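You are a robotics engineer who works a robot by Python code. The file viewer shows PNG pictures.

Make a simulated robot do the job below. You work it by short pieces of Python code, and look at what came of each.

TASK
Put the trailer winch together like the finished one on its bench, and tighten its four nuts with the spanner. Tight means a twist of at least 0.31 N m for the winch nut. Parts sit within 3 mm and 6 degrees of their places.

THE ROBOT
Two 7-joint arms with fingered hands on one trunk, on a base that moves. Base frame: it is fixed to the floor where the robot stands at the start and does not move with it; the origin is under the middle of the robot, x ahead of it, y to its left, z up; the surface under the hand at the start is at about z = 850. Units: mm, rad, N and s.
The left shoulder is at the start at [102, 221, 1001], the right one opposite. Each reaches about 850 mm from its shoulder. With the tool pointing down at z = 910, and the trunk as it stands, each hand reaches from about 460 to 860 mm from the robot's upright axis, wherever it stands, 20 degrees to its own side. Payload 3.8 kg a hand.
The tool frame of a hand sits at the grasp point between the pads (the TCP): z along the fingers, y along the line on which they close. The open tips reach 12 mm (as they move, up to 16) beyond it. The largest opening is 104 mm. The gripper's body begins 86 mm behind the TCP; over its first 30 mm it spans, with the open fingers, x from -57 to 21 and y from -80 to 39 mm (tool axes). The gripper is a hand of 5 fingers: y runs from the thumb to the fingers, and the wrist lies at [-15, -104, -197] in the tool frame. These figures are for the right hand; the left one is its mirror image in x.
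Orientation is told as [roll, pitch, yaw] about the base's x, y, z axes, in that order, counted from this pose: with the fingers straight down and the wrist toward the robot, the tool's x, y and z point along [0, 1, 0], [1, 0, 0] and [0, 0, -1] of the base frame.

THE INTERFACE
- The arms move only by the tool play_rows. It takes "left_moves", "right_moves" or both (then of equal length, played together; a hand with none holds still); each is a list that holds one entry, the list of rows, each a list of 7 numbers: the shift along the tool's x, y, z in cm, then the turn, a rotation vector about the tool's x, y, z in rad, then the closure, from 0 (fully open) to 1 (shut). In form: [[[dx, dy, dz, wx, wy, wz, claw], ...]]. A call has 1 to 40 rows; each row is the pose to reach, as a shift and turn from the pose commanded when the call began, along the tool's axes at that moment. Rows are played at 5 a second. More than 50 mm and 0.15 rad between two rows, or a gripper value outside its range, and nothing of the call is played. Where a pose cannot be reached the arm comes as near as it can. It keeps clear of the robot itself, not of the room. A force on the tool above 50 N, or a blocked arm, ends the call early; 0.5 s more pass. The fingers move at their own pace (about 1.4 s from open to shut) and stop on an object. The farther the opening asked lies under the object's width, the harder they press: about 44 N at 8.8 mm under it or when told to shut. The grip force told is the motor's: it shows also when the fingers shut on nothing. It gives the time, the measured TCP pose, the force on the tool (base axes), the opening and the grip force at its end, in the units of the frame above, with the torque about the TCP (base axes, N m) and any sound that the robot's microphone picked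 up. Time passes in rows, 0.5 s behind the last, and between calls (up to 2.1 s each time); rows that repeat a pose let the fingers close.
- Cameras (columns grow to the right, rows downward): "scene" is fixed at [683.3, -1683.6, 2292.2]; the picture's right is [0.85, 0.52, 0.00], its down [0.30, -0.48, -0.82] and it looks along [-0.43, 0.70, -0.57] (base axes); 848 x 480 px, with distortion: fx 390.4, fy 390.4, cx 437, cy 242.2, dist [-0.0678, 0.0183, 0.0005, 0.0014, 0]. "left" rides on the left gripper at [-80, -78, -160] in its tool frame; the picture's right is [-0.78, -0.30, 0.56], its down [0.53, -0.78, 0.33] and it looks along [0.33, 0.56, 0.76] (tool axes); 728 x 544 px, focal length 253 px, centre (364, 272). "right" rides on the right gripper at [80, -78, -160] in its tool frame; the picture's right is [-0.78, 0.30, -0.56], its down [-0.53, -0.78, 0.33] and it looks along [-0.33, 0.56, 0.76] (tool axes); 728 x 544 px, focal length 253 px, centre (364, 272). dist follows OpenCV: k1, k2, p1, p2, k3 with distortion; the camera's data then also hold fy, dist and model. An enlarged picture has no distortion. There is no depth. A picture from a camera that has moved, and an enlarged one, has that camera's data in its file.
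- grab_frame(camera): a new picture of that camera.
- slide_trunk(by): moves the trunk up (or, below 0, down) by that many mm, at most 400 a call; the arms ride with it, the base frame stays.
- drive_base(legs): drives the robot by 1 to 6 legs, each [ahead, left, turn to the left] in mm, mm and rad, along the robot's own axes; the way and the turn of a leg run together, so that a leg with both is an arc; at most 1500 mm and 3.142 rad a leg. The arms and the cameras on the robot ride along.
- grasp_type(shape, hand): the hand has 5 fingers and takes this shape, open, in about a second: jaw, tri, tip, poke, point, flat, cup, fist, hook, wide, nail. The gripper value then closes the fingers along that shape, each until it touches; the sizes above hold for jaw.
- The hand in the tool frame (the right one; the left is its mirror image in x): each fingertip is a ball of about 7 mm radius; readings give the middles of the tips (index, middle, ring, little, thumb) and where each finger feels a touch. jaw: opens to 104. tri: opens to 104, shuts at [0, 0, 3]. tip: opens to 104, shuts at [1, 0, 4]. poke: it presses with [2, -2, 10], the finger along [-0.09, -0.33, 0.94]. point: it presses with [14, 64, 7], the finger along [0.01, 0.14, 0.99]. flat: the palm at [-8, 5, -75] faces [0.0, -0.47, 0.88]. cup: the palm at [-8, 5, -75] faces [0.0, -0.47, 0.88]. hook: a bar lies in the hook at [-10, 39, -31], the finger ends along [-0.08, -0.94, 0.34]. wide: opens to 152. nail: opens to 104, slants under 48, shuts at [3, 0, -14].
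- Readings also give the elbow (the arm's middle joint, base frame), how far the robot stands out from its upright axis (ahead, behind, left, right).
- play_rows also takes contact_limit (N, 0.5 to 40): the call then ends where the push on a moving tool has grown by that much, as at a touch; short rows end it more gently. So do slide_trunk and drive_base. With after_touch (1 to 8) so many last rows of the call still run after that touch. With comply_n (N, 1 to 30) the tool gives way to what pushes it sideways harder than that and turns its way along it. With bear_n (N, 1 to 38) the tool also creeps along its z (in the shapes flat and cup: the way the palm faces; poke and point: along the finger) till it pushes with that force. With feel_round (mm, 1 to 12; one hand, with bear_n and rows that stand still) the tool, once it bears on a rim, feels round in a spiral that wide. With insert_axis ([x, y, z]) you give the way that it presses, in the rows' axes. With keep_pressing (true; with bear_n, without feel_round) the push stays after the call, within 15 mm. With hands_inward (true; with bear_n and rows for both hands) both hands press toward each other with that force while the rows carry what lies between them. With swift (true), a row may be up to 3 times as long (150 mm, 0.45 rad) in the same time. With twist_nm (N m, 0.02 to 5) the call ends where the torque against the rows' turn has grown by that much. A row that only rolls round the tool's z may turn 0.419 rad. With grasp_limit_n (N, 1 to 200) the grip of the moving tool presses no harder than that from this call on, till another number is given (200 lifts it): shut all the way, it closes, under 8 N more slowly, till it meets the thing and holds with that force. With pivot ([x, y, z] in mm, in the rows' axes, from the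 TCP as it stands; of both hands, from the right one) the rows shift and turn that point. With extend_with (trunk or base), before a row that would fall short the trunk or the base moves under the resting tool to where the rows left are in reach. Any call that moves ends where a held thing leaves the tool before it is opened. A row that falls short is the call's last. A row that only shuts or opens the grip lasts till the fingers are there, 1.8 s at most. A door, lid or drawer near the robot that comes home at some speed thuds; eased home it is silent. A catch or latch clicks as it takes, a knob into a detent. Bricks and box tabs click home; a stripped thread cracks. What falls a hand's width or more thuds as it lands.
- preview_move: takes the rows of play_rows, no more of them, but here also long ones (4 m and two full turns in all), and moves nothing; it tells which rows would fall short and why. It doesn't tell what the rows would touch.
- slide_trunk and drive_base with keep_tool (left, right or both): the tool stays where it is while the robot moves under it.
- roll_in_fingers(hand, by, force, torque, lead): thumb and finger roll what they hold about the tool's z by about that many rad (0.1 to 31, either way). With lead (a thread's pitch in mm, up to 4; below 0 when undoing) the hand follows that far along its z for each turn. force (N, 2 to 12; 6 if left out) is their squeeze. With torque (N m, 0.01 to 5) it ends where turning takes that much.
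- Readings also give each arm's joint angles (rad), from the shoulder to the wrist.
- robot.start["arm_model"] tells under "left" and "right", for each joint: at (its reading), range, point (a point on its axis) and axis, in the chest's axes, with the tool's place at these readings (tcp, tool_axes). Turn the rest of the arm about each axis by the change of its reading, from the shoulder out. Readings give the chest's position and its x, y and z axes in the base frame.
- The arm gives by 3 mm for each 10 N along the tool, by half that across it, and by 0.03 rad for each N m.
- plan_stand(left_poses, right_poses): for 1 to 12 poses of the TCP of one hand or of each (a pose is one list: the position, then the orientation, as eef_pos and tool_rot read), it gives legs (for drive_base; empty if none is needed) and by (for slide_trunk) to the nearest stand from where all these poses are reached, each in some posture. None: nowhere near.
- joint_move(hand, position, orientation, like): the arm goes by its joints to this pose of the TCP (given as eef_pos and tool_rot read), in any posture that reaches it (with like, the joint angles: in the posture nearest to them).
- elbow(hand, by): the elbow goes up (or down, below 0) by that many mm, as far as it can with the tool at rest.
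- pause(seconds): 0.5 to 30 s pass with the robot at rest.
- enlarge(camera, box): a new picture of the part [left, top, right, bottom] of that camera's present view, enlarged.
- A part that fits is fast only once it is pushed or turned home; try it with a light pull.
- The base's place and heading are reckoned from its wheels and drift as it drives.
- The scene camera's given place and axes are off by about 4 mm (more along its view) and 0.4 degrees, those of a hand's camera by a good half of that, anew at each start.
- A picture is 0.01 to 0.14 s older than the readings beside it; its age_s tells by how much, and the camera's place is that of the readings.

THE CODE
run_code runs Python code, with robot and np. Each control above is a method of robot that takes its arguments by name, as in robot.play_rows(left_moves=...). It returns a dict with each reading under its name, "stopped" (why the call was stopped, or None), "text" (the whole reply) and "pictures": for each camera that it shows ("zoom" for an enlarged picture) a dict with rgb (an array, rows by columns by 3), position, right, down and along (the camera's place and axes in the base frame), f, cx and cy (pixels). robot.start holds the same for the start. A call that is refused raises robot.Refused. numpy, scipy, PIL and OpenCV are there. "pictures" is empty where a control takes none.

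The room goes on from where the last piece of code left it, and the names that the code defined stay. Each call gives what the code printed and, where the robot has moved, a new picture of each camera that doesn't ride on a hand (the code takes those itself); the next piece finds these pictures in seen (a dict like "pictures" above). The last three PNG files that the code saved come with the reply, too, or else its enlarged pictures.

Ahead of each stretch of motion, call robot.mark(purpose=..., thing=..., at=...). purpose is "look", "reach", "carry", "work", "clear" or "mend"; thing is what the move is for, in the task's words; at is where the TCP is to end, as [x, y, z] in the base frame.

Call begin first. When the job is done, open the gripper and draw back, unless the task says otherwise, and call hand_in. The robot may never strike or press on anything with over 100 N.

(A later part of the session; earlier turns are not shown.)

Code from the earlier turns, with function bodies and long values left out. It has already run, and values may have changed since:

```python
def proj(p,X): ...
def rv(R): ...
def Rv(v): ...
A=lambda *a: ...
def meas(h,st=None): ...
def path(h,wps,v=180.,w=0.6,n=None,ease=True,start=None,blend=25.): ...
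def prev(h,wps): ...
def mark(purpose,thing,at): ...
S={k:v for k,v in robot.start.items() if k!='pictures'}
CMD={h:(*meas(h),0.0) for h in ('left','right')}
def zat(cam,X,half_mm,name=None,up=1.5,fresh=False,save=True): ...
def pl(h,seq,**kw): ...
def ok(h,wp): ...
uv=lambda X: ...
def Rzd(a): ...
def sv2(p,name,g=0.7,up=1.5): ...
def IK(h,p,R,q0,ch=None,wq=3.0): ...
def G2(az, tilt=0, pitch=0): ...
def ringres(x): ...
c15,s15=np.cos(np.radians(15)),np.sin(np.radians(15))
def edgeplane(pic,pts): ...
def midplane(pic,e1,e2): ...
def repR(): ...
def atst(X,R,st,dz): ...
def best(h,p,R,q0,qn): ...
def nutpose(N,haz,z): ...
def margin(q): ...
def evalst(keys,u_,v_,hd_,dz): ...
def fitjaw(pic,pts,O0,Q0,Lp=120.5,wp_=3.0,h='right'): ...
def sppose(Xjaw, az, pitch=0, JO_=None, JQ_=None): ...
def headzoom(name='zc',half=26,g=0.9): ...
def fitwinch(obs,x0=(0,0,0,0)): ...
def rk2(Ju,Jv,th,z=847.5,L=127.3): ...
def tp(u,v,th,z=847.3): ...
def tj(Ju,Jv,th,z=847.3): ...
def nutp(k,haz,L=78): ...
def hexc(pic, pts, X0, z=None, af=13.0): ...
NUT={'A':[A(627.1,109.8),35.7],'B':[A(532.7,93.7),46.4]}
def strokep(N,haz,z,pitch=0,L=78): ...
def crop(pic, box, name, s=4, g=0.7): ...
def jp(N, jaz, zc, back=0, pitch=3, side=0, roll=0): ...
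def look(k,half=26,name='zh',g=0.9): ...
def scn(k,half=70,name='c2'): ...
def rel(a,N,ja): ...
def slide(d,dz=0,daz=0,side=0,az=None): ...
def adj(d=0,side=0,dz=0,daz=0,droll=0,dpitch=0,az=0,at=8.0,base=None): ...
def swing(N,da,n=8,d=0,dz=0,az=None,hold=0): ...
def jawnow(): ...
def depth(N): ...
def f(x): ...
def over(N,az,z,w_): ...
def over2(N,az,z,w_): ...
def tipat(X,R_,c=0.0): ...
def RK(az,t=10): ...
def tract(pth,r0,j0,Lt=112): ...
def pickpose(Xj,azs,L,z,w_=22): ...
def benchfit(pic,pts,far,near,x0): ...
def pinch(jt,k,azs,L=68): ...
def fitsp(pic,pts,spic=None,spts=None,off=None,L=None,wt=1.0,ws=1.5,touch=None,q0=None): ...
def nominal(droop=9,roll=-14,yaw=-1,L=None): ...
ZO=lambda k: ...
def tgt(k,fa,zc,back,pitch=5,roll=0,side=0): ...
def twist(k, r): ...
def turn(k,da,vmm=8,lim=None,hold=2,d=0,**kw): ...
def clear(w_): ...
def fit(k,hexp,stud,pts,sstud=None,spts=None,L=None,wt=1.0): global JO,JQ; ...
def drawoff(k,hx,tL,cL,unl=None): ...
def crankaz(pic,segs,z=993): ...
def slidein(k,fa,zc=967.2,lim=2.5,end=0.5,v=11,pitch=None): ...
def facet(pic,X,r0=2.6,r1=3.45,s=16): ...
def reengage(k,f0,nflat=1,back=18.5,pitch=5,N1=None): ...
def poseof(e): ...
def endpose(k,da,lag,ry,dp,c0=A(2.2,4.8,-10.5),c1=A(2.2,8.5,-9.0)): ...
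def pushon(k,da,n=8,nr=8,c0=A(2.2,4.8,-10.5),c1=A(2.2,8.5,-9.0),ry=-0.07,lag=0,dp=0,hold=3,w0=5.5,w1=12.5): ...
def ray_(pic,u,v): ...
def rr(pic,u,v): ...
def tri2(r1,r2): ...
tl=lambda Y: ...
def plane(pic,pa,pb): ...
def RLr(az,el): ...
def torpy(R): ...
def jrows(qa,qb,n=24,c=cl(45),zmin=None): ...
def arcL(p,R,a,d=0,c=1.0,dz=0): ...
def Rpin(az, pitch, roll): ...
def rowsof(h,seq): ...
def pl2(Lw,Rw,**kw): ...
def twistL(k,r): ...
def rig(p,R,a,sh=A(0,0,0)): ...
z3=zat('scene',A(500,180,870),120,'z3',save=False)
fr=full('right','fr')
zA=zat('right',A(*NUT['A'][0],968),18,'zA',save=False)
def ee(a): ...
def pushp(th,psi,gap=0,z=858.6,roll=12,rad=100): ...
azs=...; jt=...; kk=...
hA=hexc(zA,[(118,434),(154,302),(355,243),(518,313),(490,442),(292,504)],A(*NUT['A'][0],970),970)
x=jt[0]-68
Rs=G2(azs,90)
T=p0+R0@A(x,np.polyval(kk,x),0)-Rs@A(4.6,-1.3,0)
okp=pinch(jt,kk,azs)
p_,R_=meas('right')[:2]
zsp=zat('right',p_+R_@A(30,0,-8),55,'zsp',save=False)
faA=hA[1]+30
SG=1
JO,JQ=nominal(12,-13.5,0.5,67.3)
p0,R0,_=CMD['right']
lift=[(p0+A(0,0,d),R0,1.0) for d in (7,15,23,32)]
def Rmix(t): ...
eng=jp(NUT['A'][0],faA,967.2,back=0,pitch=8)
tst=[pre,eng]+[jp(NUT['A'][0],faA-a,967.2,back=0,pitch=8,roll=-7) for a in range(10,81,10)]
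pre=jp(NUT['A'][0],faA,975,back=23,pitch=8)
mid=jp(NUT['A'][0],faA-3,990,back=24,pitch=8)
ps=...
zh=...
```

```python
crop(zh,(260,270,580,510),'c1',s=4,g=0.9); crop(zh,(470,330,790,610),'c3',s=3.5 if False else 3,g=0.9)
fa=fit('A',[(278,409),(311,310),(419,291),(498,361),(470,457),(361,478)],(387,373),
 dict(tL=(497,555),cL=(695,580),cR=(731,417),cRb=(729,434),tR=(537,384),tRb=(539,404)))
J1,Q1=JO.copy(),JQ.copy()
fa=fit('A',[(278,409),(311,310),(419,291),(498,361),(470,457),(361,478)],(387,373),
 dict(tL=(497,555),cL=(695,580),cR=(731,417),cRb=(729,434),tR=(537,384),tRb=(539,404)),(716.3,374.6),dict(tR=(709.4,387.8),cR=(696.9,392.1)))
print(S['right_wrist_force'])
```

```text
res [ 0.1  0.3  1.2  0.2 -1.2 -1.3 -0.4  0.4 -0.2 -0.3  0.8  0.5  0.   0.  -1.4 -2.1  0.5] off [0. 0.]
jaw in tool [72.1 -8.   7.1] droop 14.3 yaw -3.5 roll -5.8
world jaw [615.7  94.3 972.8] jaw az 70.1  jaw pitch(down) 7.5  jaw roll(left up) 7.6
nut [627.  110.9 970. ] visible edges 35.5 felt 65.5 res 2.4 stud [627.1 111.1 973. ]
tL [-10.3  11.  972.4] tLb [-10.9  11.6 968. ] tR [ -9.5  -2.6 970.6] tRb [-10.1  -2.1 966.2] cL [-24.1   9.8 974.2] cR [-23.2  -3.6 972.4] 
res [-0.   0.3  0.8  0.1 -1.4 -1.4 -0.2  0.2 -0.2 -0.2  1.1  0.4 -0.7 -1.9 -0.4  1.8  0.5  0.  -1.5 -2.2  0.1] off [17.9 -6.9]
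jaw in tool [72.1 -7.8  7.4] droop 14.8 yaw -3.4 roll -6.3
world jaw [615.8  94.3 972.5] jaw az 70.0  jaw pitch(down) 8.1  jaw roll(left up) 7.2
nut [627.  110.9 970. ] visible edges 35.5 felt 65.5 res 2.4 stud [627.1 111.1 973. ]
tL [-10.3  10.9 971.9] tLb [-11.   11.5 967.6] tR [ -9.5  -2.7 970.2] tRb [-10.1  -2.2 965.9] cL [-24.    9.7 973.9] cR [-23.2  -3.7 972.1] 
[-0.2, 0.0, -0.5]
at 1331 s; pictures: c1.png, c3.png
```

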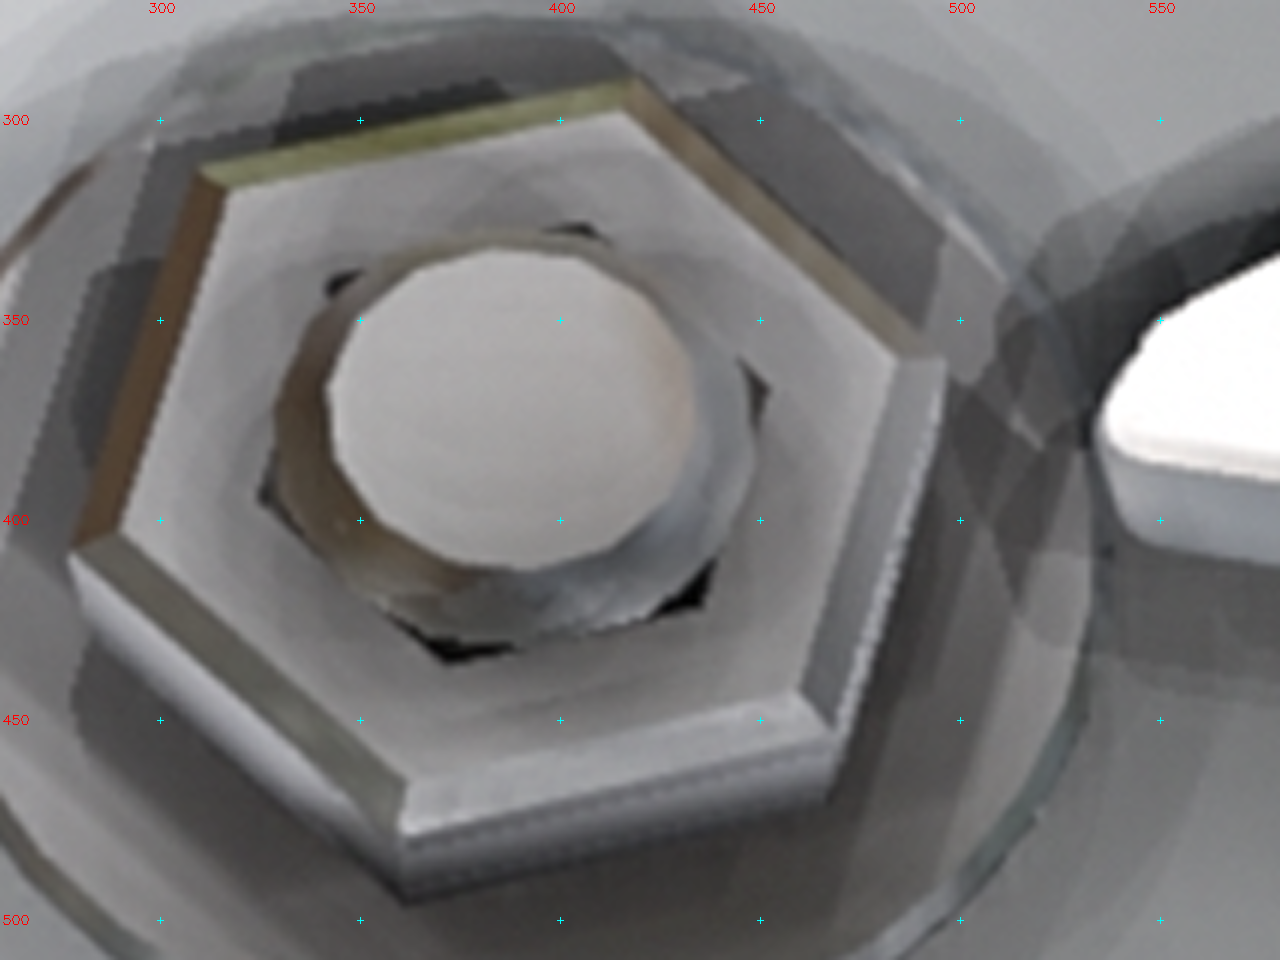

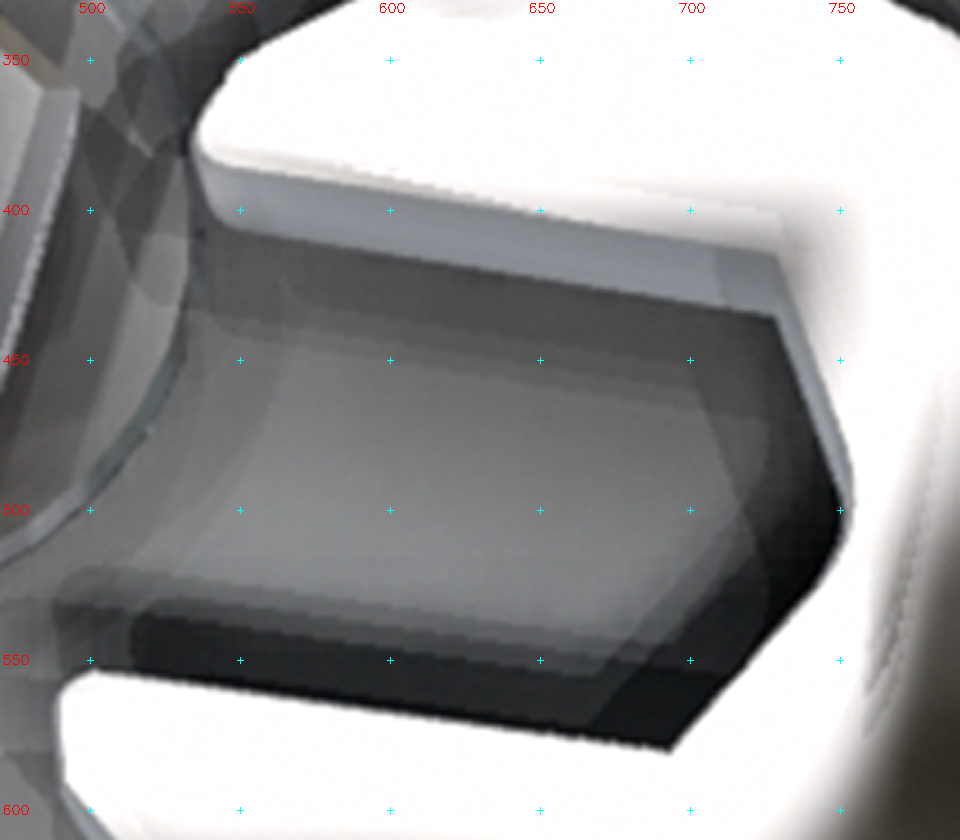

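```python
slidein('A',fa,zc=967.6,pitch=7.5,v=14); print(S['time'])
zh=look('A',20); zc3=scn('A')
```

```text
back -19.8 side 4.3 dz -2.1 daz -4.5 roll 7.2 pitch 8.1
moved [18.6  4.  -2.4]
None w 6.6 F 6.5 [[2.8, 10.0, -12.4], [3.4, -13.1, -15.0]] [[3.9, 5.0, -8.5], None, None, None, [-0.7, -7.5, -7.8]] False [-0.7, -1.4, -0.7] [-0.04, 0.02, -0.05]
1334.1
{'tL': (415, 480), 'cL': (617, 504), 'cR': (648, 336), 'tR': (455, 306), 'cRb': (648, 355), 'tRb': (460, 327)}
stud pred [715.8 373.2] crop origin 635 328
at 1334 s; pictures: scene, zh.png, c2.png
```

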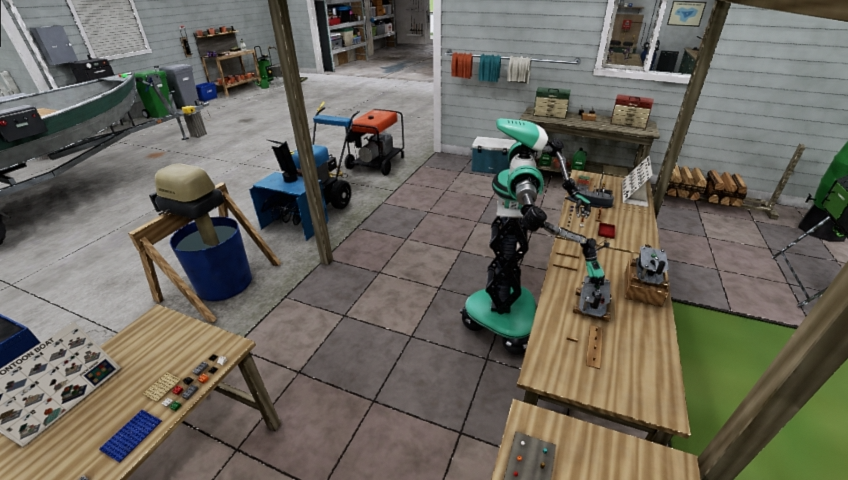

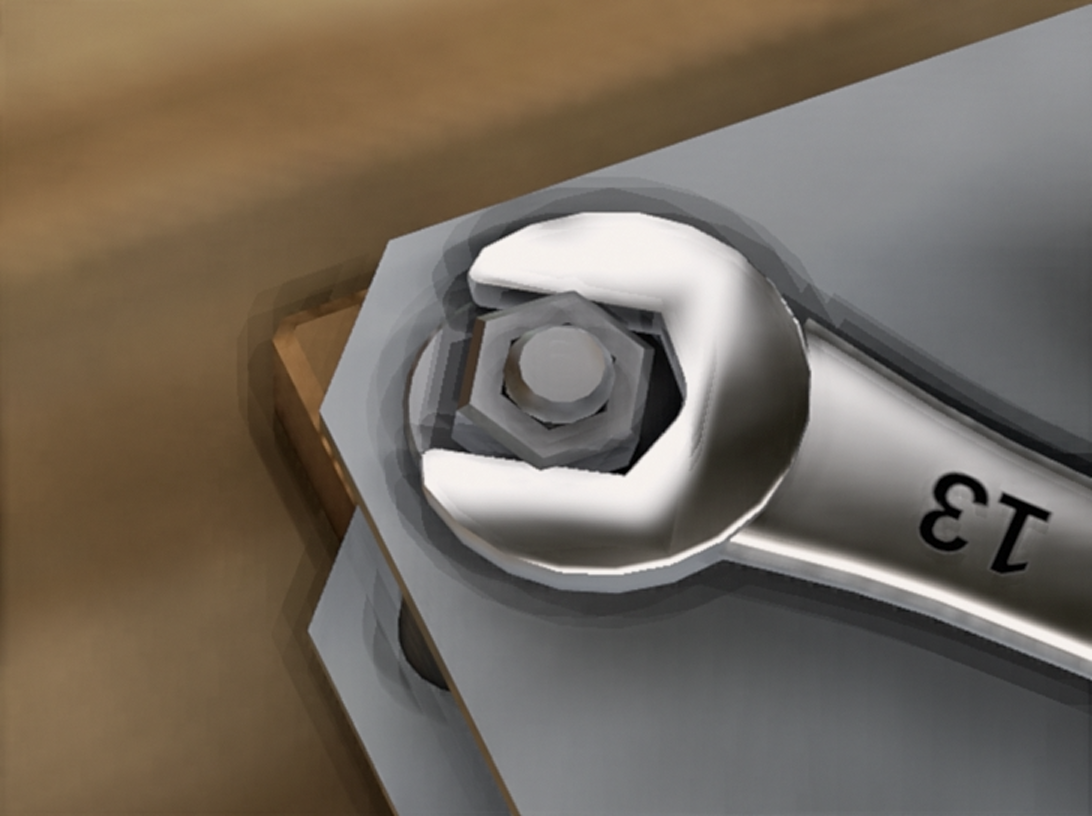

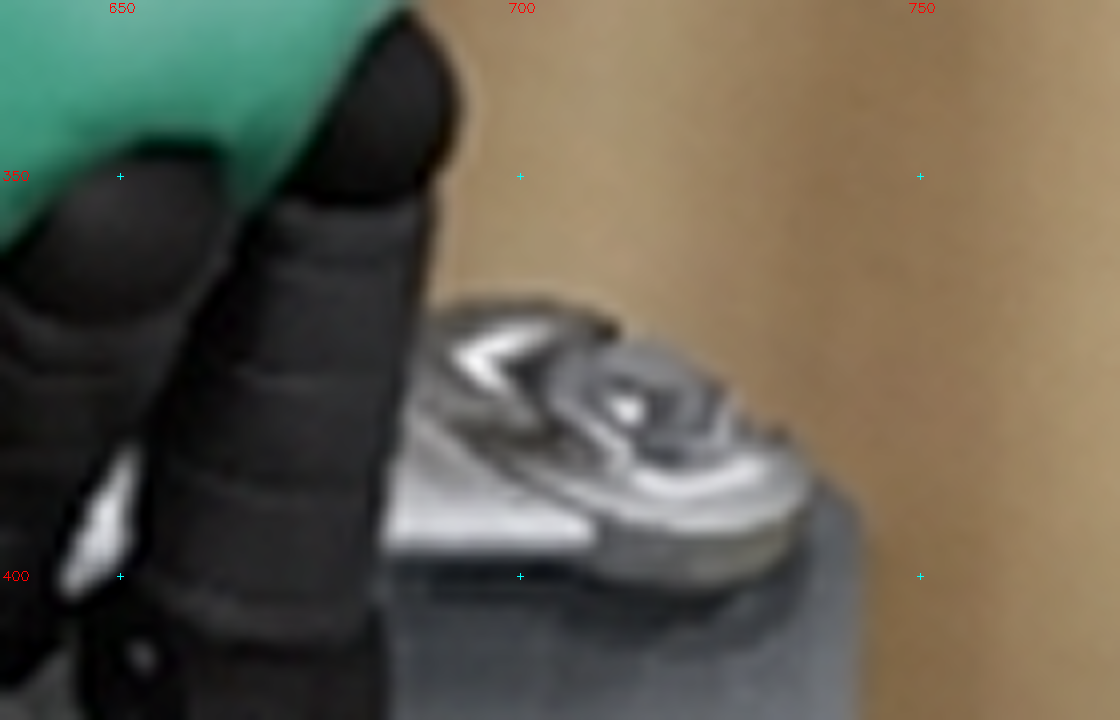

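```python
hx=hexc(zh,[(457,408),(479,318),(573,291),(654,345),(639,439),(541,469)],A(*NUT['A'][0],970),970); print(hx); NUT['A'][0]=hx[0][:2]
def stroke(k,da,vmm=25,ur=4,d=0.8,hold=3,lag=0,dp=0):
    p0,R0,_=CMD['right']; N=A(*(NUT[k][0]+(p0-meas('right')[0])[:2]),0); Rr=np.hypot(*(p0-N)[:2]); n=int(np.ceil(abs(np.radians(da))*Rr/(vmm*0.2)))
    ax=R0@JQ@A(c15,-SG*s15,0); c_=A(2.5,-1,-8.3); P0=p0+R0@c_; er=(N-P0)*A(1,1,0); er/=np.linalg.norm(er); out=[]
    for t in np.arange(1,n+1)/n:
        s=min(1,t*abs(da)/30); e=np.clip((t-0.7)/0.3,0,1); T_=Rzd(da*t); R1=Rzd(da*t+lag*e)@Rv(-ax*np.radians(ur)*s)@R0@Rv(A(0,np.radians(dp)*e,0))
        out.append((N+T_@(P0+er*d*s-N)-R1@c_,R1,1.0))
    return out+[out[-1]]*hold
print(meas('right')[1][2].round(3),stroke('A',-60)[-1][1][2].round(3))
for da in (-70,-80,-88,-95,-100):
    sq=stroke('A',da,vmm=30,hold=0); q=A(*S['right_joint angles'])
    for w_ in sq[3::4]+[sq[-1]]: q,e1,e2=IK('right',w_[0],w_[1],q)
    print(da,len(sq),sq[-1][0].round(),q.round(2),round(e1,1),prev('right',sq).split('\n')[0][:150])
```

```text
(array([627.665, 110.089, 970.   ]), np.float64(35.9437214871914), np.float64(3.6))
[ 0.121 -0.084 -0.989] [ 0.122 -0.009 -0.992]
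-70 16 [558. 136. 971.] [ 0.78  0.91 -0.96  1.42  0.78 -1.99  2.75] 0.0 every row is in reach
-80 18 [563. 147. 971.] [ 0.89  0.85 -1.07  1.28  0.9  -2.01  2.9 ] 0.0 every row is in reach
-88 20 [569. 156. 971.] [ 0.97  0.79 -1.13  1.15  0.99 -2.01  3.  ] 0.0 every row is in reach
-95 21 [575. 163. 971.] [ 1.02  0.71 -1.14  0.97  1.02 -2.01  3.  ] 5.6 every row is in reach
-100 22 [580. 167. 971.] [ 1.06  0.63 -1.13  0.8   1.02 -2.01  3.  ] 8.6 every row is in reach
at 1334 s; pictures: scene
```

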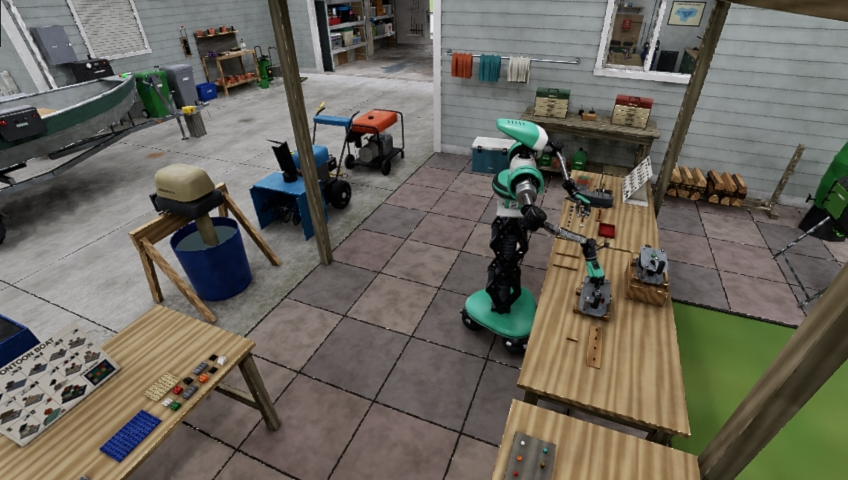

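```python
sq=stroke('A',-62,vmm=28,ur=3,hold=3)
mark('work','nut',sq[-1][0])
if ok('right',sq):
    r=pl('right',sq); twist('A',r); repR()
    zh=look('A',20); zc3=scn('A')
```

```text
t 1337.8 line az -13.0 R 75.0 F [-3.07 -2.19 -0.36] mean Mz -0.01 twist 0.202 (force part 0.212) radial -2.5 heard None 
None w 7.0 F 5.7 [[2.8, 10.0, -12.4], [1.2, -13.1, -14.6]] [[4.1, 6.5, -7.7], None, None, None, [-1.4, -7.5, -8.0]] False [-2.0, -1.0, -0.6] [-0.01, 0.03, -0.01]
{'tL': (393, 489), 'cL': (599, 513), 'cR': (633, 341), 'tR': (435, 311), 'cRb': (634, 360), 'tRb': (441, 331)}
stud pred [716.7 374.4] crop origin 636 329
at 1338 s; pictures: scene, zh.png, c2.png
```

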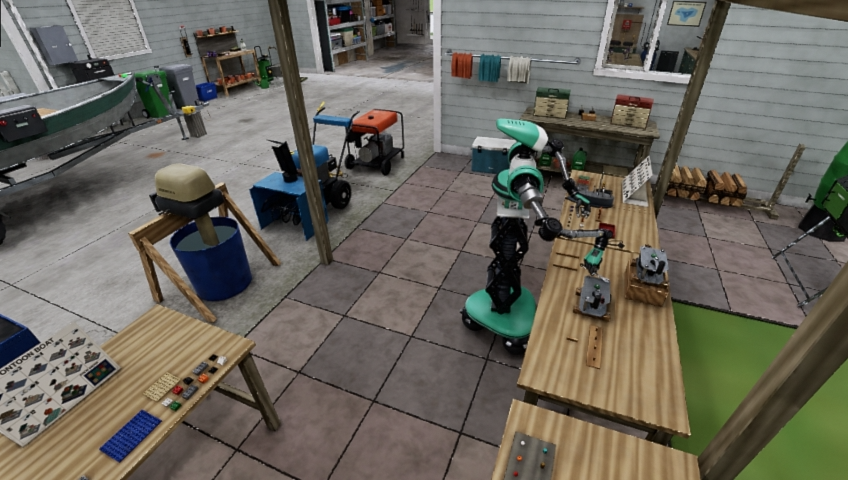

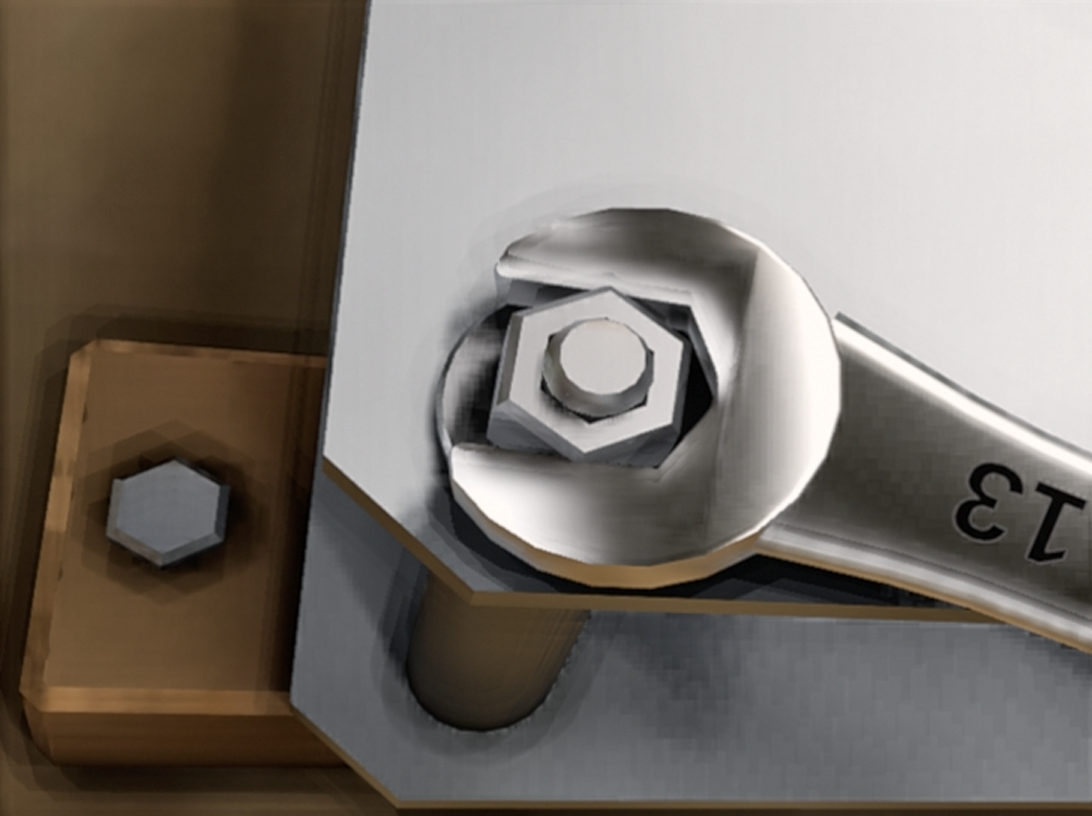

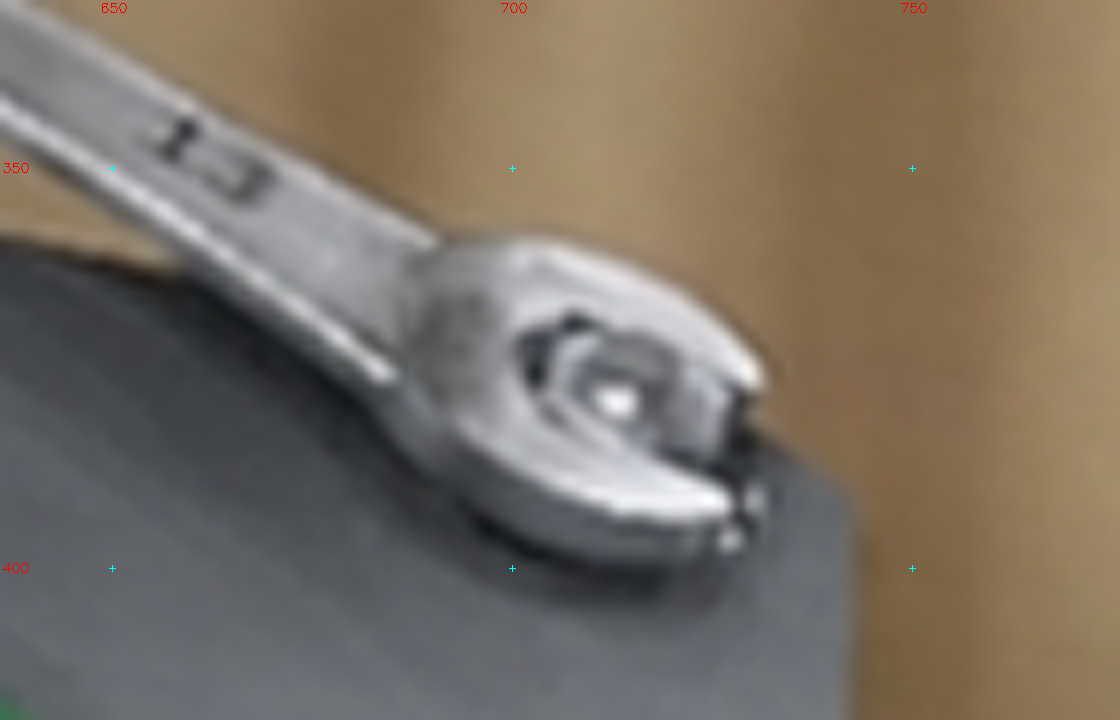

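```python
hx=hexc(zh,[(493,406),(512,314),(610,286),(689,341),(678,435),(585,461)],A(*NUT['A'][0],970),970); print(hx)
f0=drawoff('A',hx,(455,446),(659,467))
f1=reengage('A',f0,nflat=1,pitch=8.5,back=19.5,N1=A(627.2,110.7)); print(f0,f1,S['time'])
zh=look('A',26); zc3=scn('A')
```

```text
(array([624.819, 109.89 , 970.   ]), np.float64(35.16189191566924), np.float64(5.9))
jaw seen 5.8, by the hand 2.4, felt flats 5.2
unload 1.4
None w 6.8 F 5.8 [[3.8, 9.4, -14.3], [3.8, -14.1, -14.3]] [[2.0, 3.0, -11.3], None, None, None, [4.2, -9.1, -6.5]] False [-0.1, -0.4, -1.5] [0.01, 0.01, 0.01]
None w 6.8 F 5.9 [[3.5, 8.1, -14.9], [3.8, -14.1, -14.3]] [[2.6, 2.8, -10.8], None, None, None, [3.3, -8.6, -6.6]] False [0.9, -0.1, -1.2] [-0.01, 0.0, 0.03]
5.16189191566923 65.16189191566923 1341.8
{'tL': (545, 486), 'cL': (748, 510), 'cR': (780, 342), 'tR': (586, 311), 'cRb': (781, 362), 'tRb': (591, 332)}
stud pred [716.1 373.5] crop origin 636 328
at 1342 s; pictures: scene, zh.png, c2.png
```

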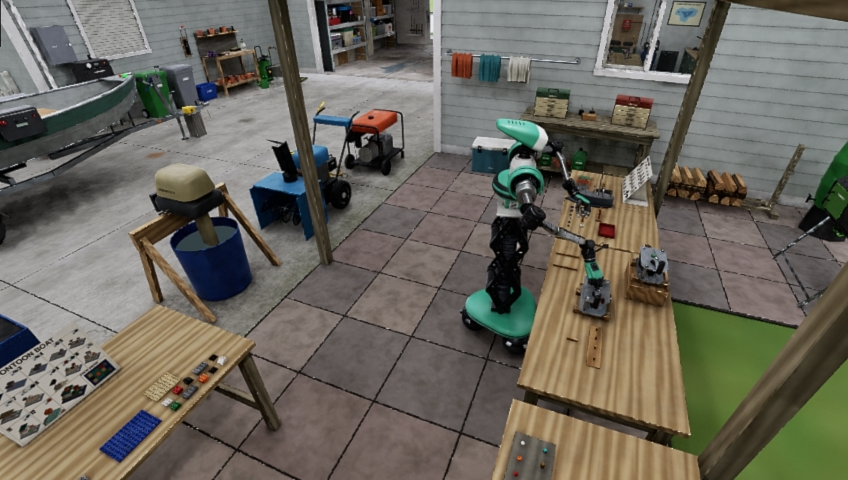

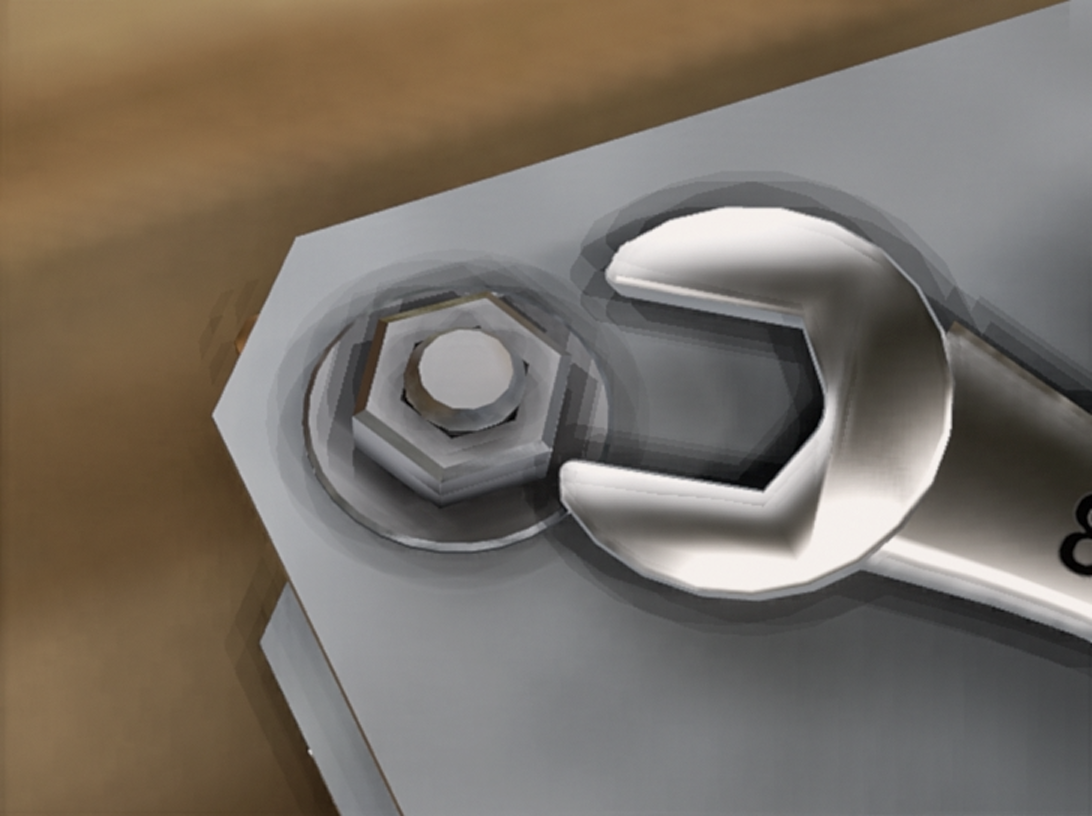

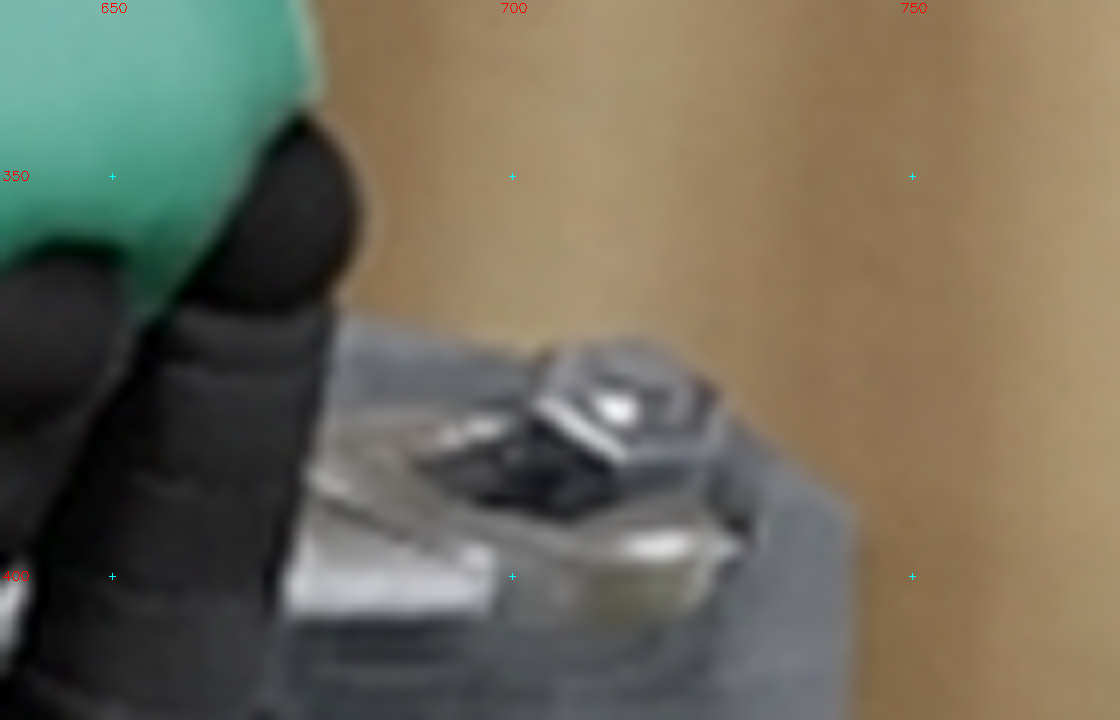

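```python
crop(zh,(540,240,860,520),'c3',s=3,g=0.9)
fa=fit('A',[(353,420),(382,318),(490,293),(566,354),(551,450),(442,479)],(465,369),
 dict(tL=(570,461),cL=(764,491),cR=(806,313),cRb=(803,329),tR=(608,274),tRb=(613,288)))
```

```text
res [-2.8 -0.8  1.9 -0.4 -0.7  0.3  1.5 -1.3 -0.1  1.1  0.5  1.   0.   0.  -0.4 -0.7  1. ] off [0. 0.]
jaw in tool [72.  -6.9  3.7] droop 11.6 yaw -2.4 roll -14.8
world jaw [620.3  92.8 974.1] jaw az 63.9  jaw pitch(down) 7.9  jaw roll(left up) -8.8
nut [625.8 109.4 970. ] visible edges 35.9 felt 65.9 res 7.7 stud [626.1 109.4 973. ]
tL [ -7.4   4.7 971.6] tLb [ -8.    4.1 967.3] tR [ -7.6  -8.9 973.8] tRb [ -8.2  -9.5 969.5] cL [-21.2   5.1 973.6] cR [-21.3  -8.3 975.7]
at 1342 s; pictures: c3.png
```

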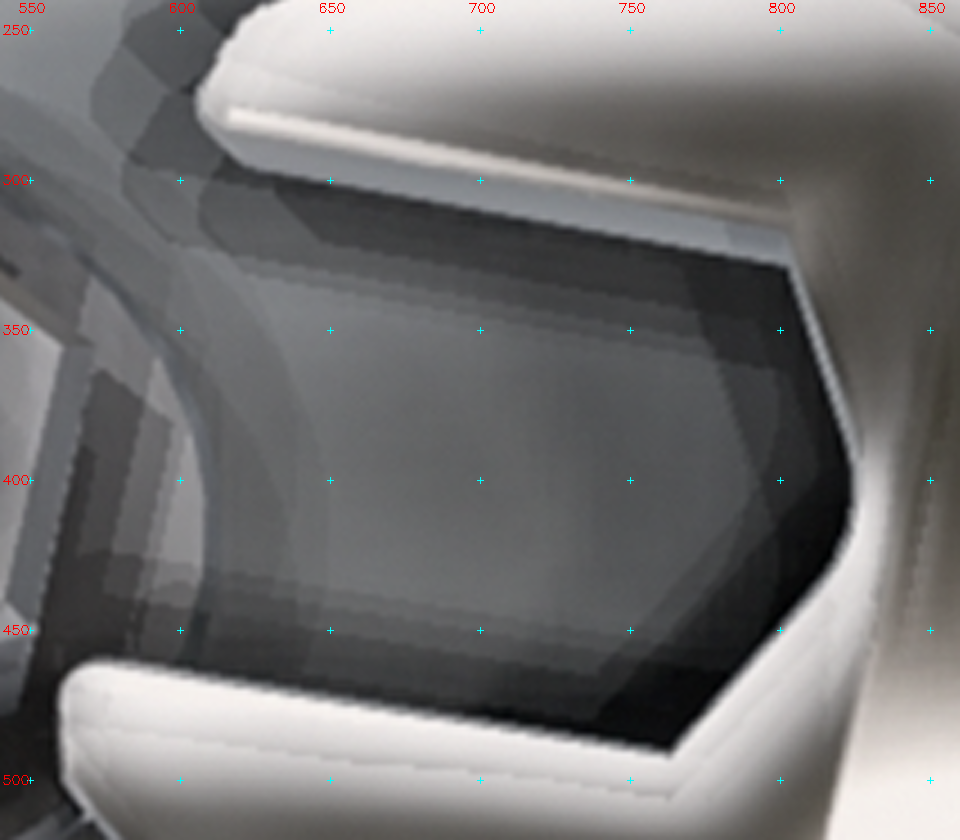

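```python
crop(zh,(330,270,620,520),'c1',s=4,g=0.9)
print(hexc(zh,[(353,420),(382,318),(490,293),(566,354),(551,450),(442,479)],A(*NUT['A'][0],970)))
print(meas('right')[0],CMD['right'][0],zh.get('age_s'))
```

```text
(array([627.608, 108.855, 964.349]), np.float64(35.862667493530985), np.float64(4.2))
[575.2  36.3 969.6] [574.44   35.766 970.41 ] 0.082
at 1342 s; pictures: c1.png
```

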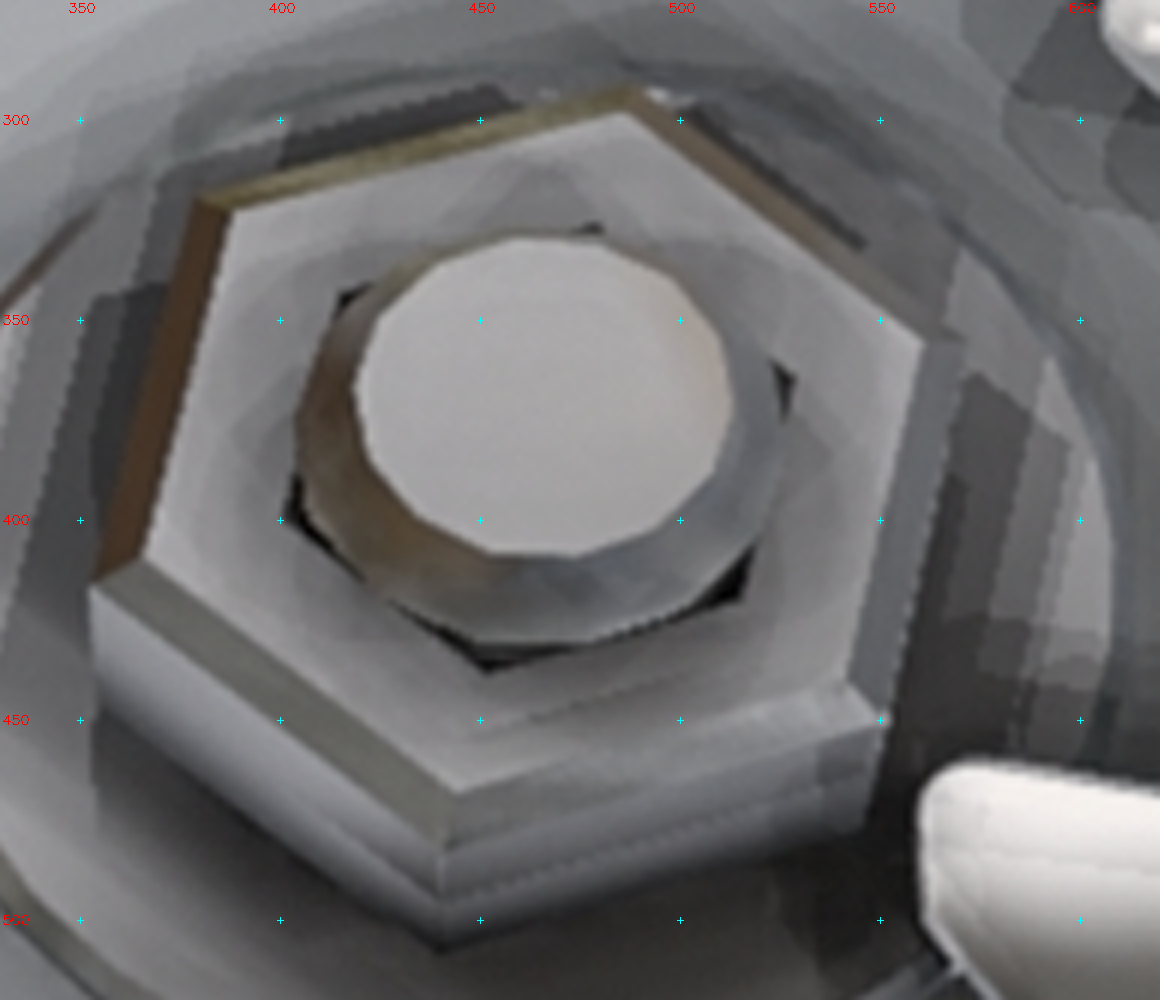

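```python
fa=fit('A',[(353,416),(379,320),(488,292),(571,355),(552,450),(440,483)],(466,369),
 dict(tL=(570,461),cL=(764,491),cR=(805,314),cRb=(803,329),tR=(608,274),tRb=(613,288)))
J,jz=jawnow(); print(J,jz,fa)
if abs(fa-65.5)<2.5 and 972<J[2]<976:
    slidein('A',fa,zc=967.4,pitch=7.5,v=14,end=0.0); print(S['time'])
    zh=look('A',20); zc3=scn('A')
```

```text
res [-2.8 -0.7  1.6 -0.3 -0.4 -0.1  1.4 -1.3 -0.2  1.2  0.6  1.1  0.   0.  -0.4 -0.7  1. ] off [0. 0.]
jaw in tool [72.  -6.8  3.9] droop 11.8 yaw -2.3 roll -15.1
world jaw [620.4  92.8 973.9] jaw az 63.8  jaw pitch(down) 8.1  jaw roll(left up) -9.0
nut [625.8 109.4 970. ] visible edges 35.8 felt 65.8 res 2.6 stud [626.  109.4 973. ]
tL [ -7.4   4.6 971.4] tLb [ -8.1   4.  967.1] tR [ -7.6  -9.  973.5] tRb [ -8.2  -9.7 969.2] cL [-21.2   5.  973.3] cR [-21.3  -8.4 975.5] 
[620.353  92.753 973.856] 63.84187775540623 65.76858341610426
back -17.4 side -2.5 dz -3.7 daz 1.9 roll -9.0 pitch 8.1
moved [ 4.4 -0.3  0.4]
stopped in row 9 (right hand): the force on the tool changed by as much as was asked; the commanded pose now lies on the row's line, as far along as the tool got w 5.7 F 5.8 [[3.6, 8.6, -13.6], [3.8, -14.1, -14.3]] [[4.7, 6.1, -8.7], None, None, None, [-0.1, -9.4, -6.8]] False [0.2, 0.8, 1.2] [-0.02, -0.05, -0.03]
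1344.0
{'tL': (486, 484), 'cL': (689, 514), 'cR': (726, 337), 'tR': (529, 300), 'cRb': (727, 350), 'tRb': (535, 314)}
stud pred [713.2 374. ] crop origin 633 328
at 1344 s; pictures: scene, zh.png, c2.png
```

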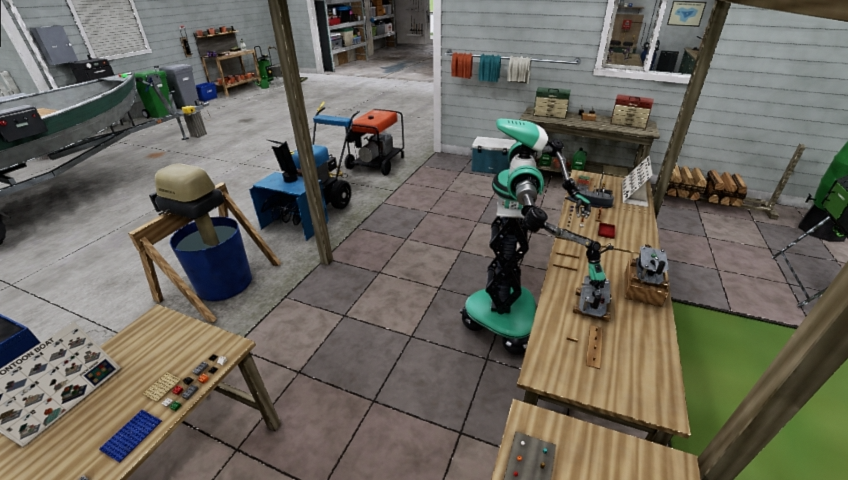

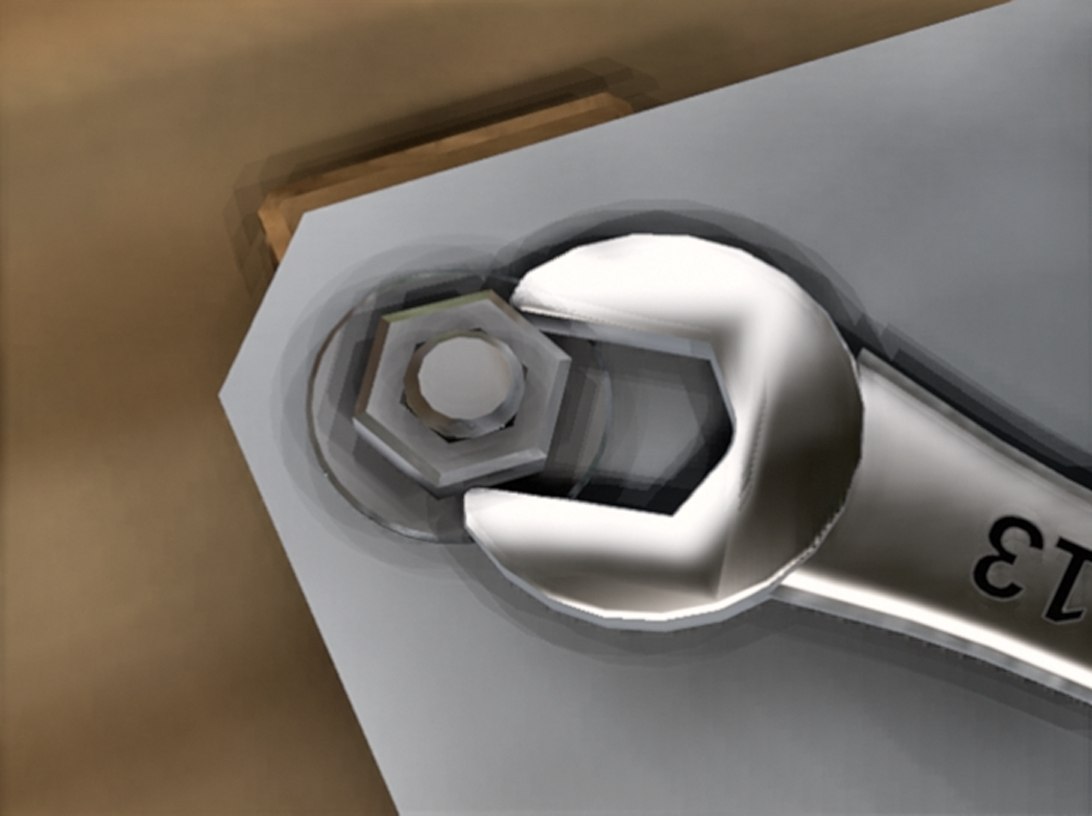

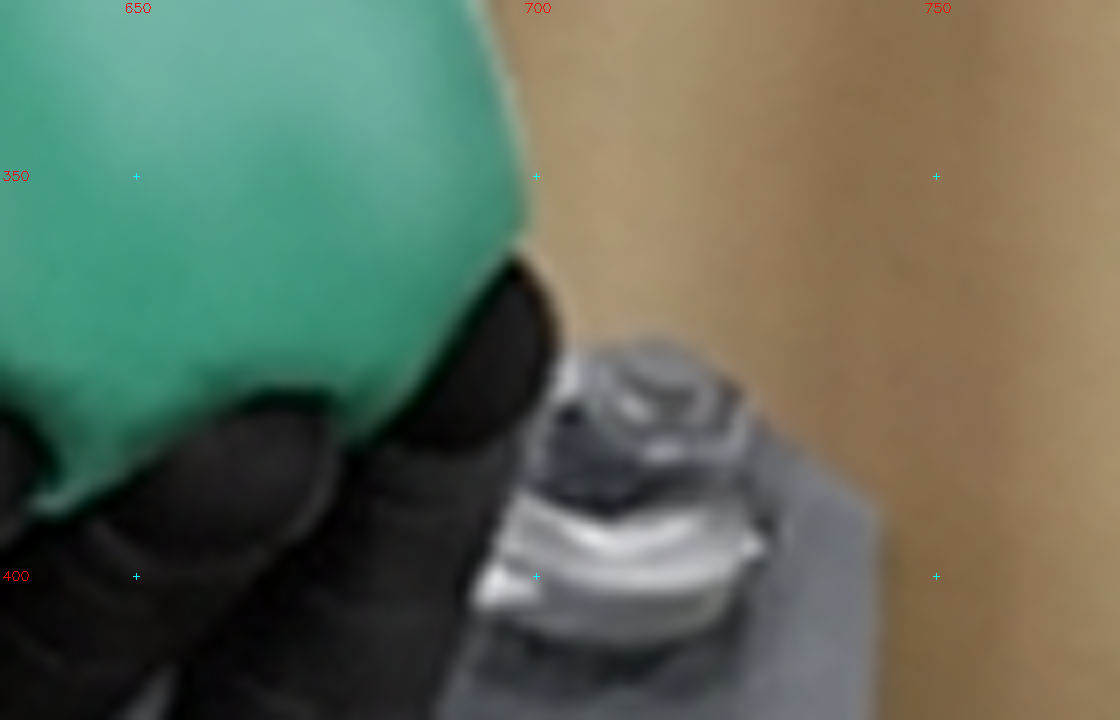

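```python
p_,R_=meas('right')[:2]; print(p_,CMD['right'][0],R_[2].round(3)); 
for i in (0,4): print((p_+R_@A(*S['right_fingertips'][i])).round(1),(p_+R_@A(*S['right_touch'][i])).round(1))
z2=zat('right',p_+R_@A(5,8,-5),35,'z2',save=False); sv2(z2,'z2',g=0.7)
zs=zat('scene',p_,40,'zs',save=False); q=proj(zs,p_).ravel()*1.5+A(16,-8); crop(zs,(int(q[0]-70),int(q[1]-60),int(q[0]+90),int(q[1]+60)),'c1',s=7,g=0.7)
# axle top from two earlier views
a,e=tri2(rr(fr,241,254),rr(z3,773-16.5,406+8)); print('axle top',a.round(1),e)
fa=fit('A',[(353,420),(383,317),(494,289),(572,359),(548,456),(436,485)],(465,378),
 dict(tL=(472,489),cL=(674,516),cR=(712,343),cRb=(711,361),tR=(513,303),tRb=(518,322)))
```

```text
[577.3  40.2 970. ] [576.55  39.55 969.3 ] [ 0.063 -0.227 -0.972]
[587.6  34.4 981.5] [586.   37.8 977.4]
[571.5  49.4 987.3] [571.3  44.9 978.7]
axle top [591.   37.9 971.9] 0.541198368933178
res [-0.6 -0.9  1.   0.4 -0.3 -0.4 -0.1 -1.3  0.3  1.3 -0.2  0.6  0.   0.  -0.9 -1.8  0.2] off [0. 0.]
jaw in tool [72.6 -7.4  4.4] droop 11.7 yaw -2.9 roll -10.5
world jaw [621.2  98.7 972. ] jaw az 67.2  jaw pitch(down) 6.3  jaw roll(left up) 4.0
nut [626.1 109.4 970. ] visible edges 35.1 felt 65.1 res 3.4 stud [626.3 109.4 973. ]
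tL [ -2.1   7.2 971.4] tLb [ -2.6   7.5 967.1] tR [ -1.7  -6.6 970.5] tRb [ -2.2  -6.3 966.1] cL [-15.9   6.6 972.9] cR [-15.5  -6.9 972. ]
at 1344 s; pictures: z2.png, c1.png
```

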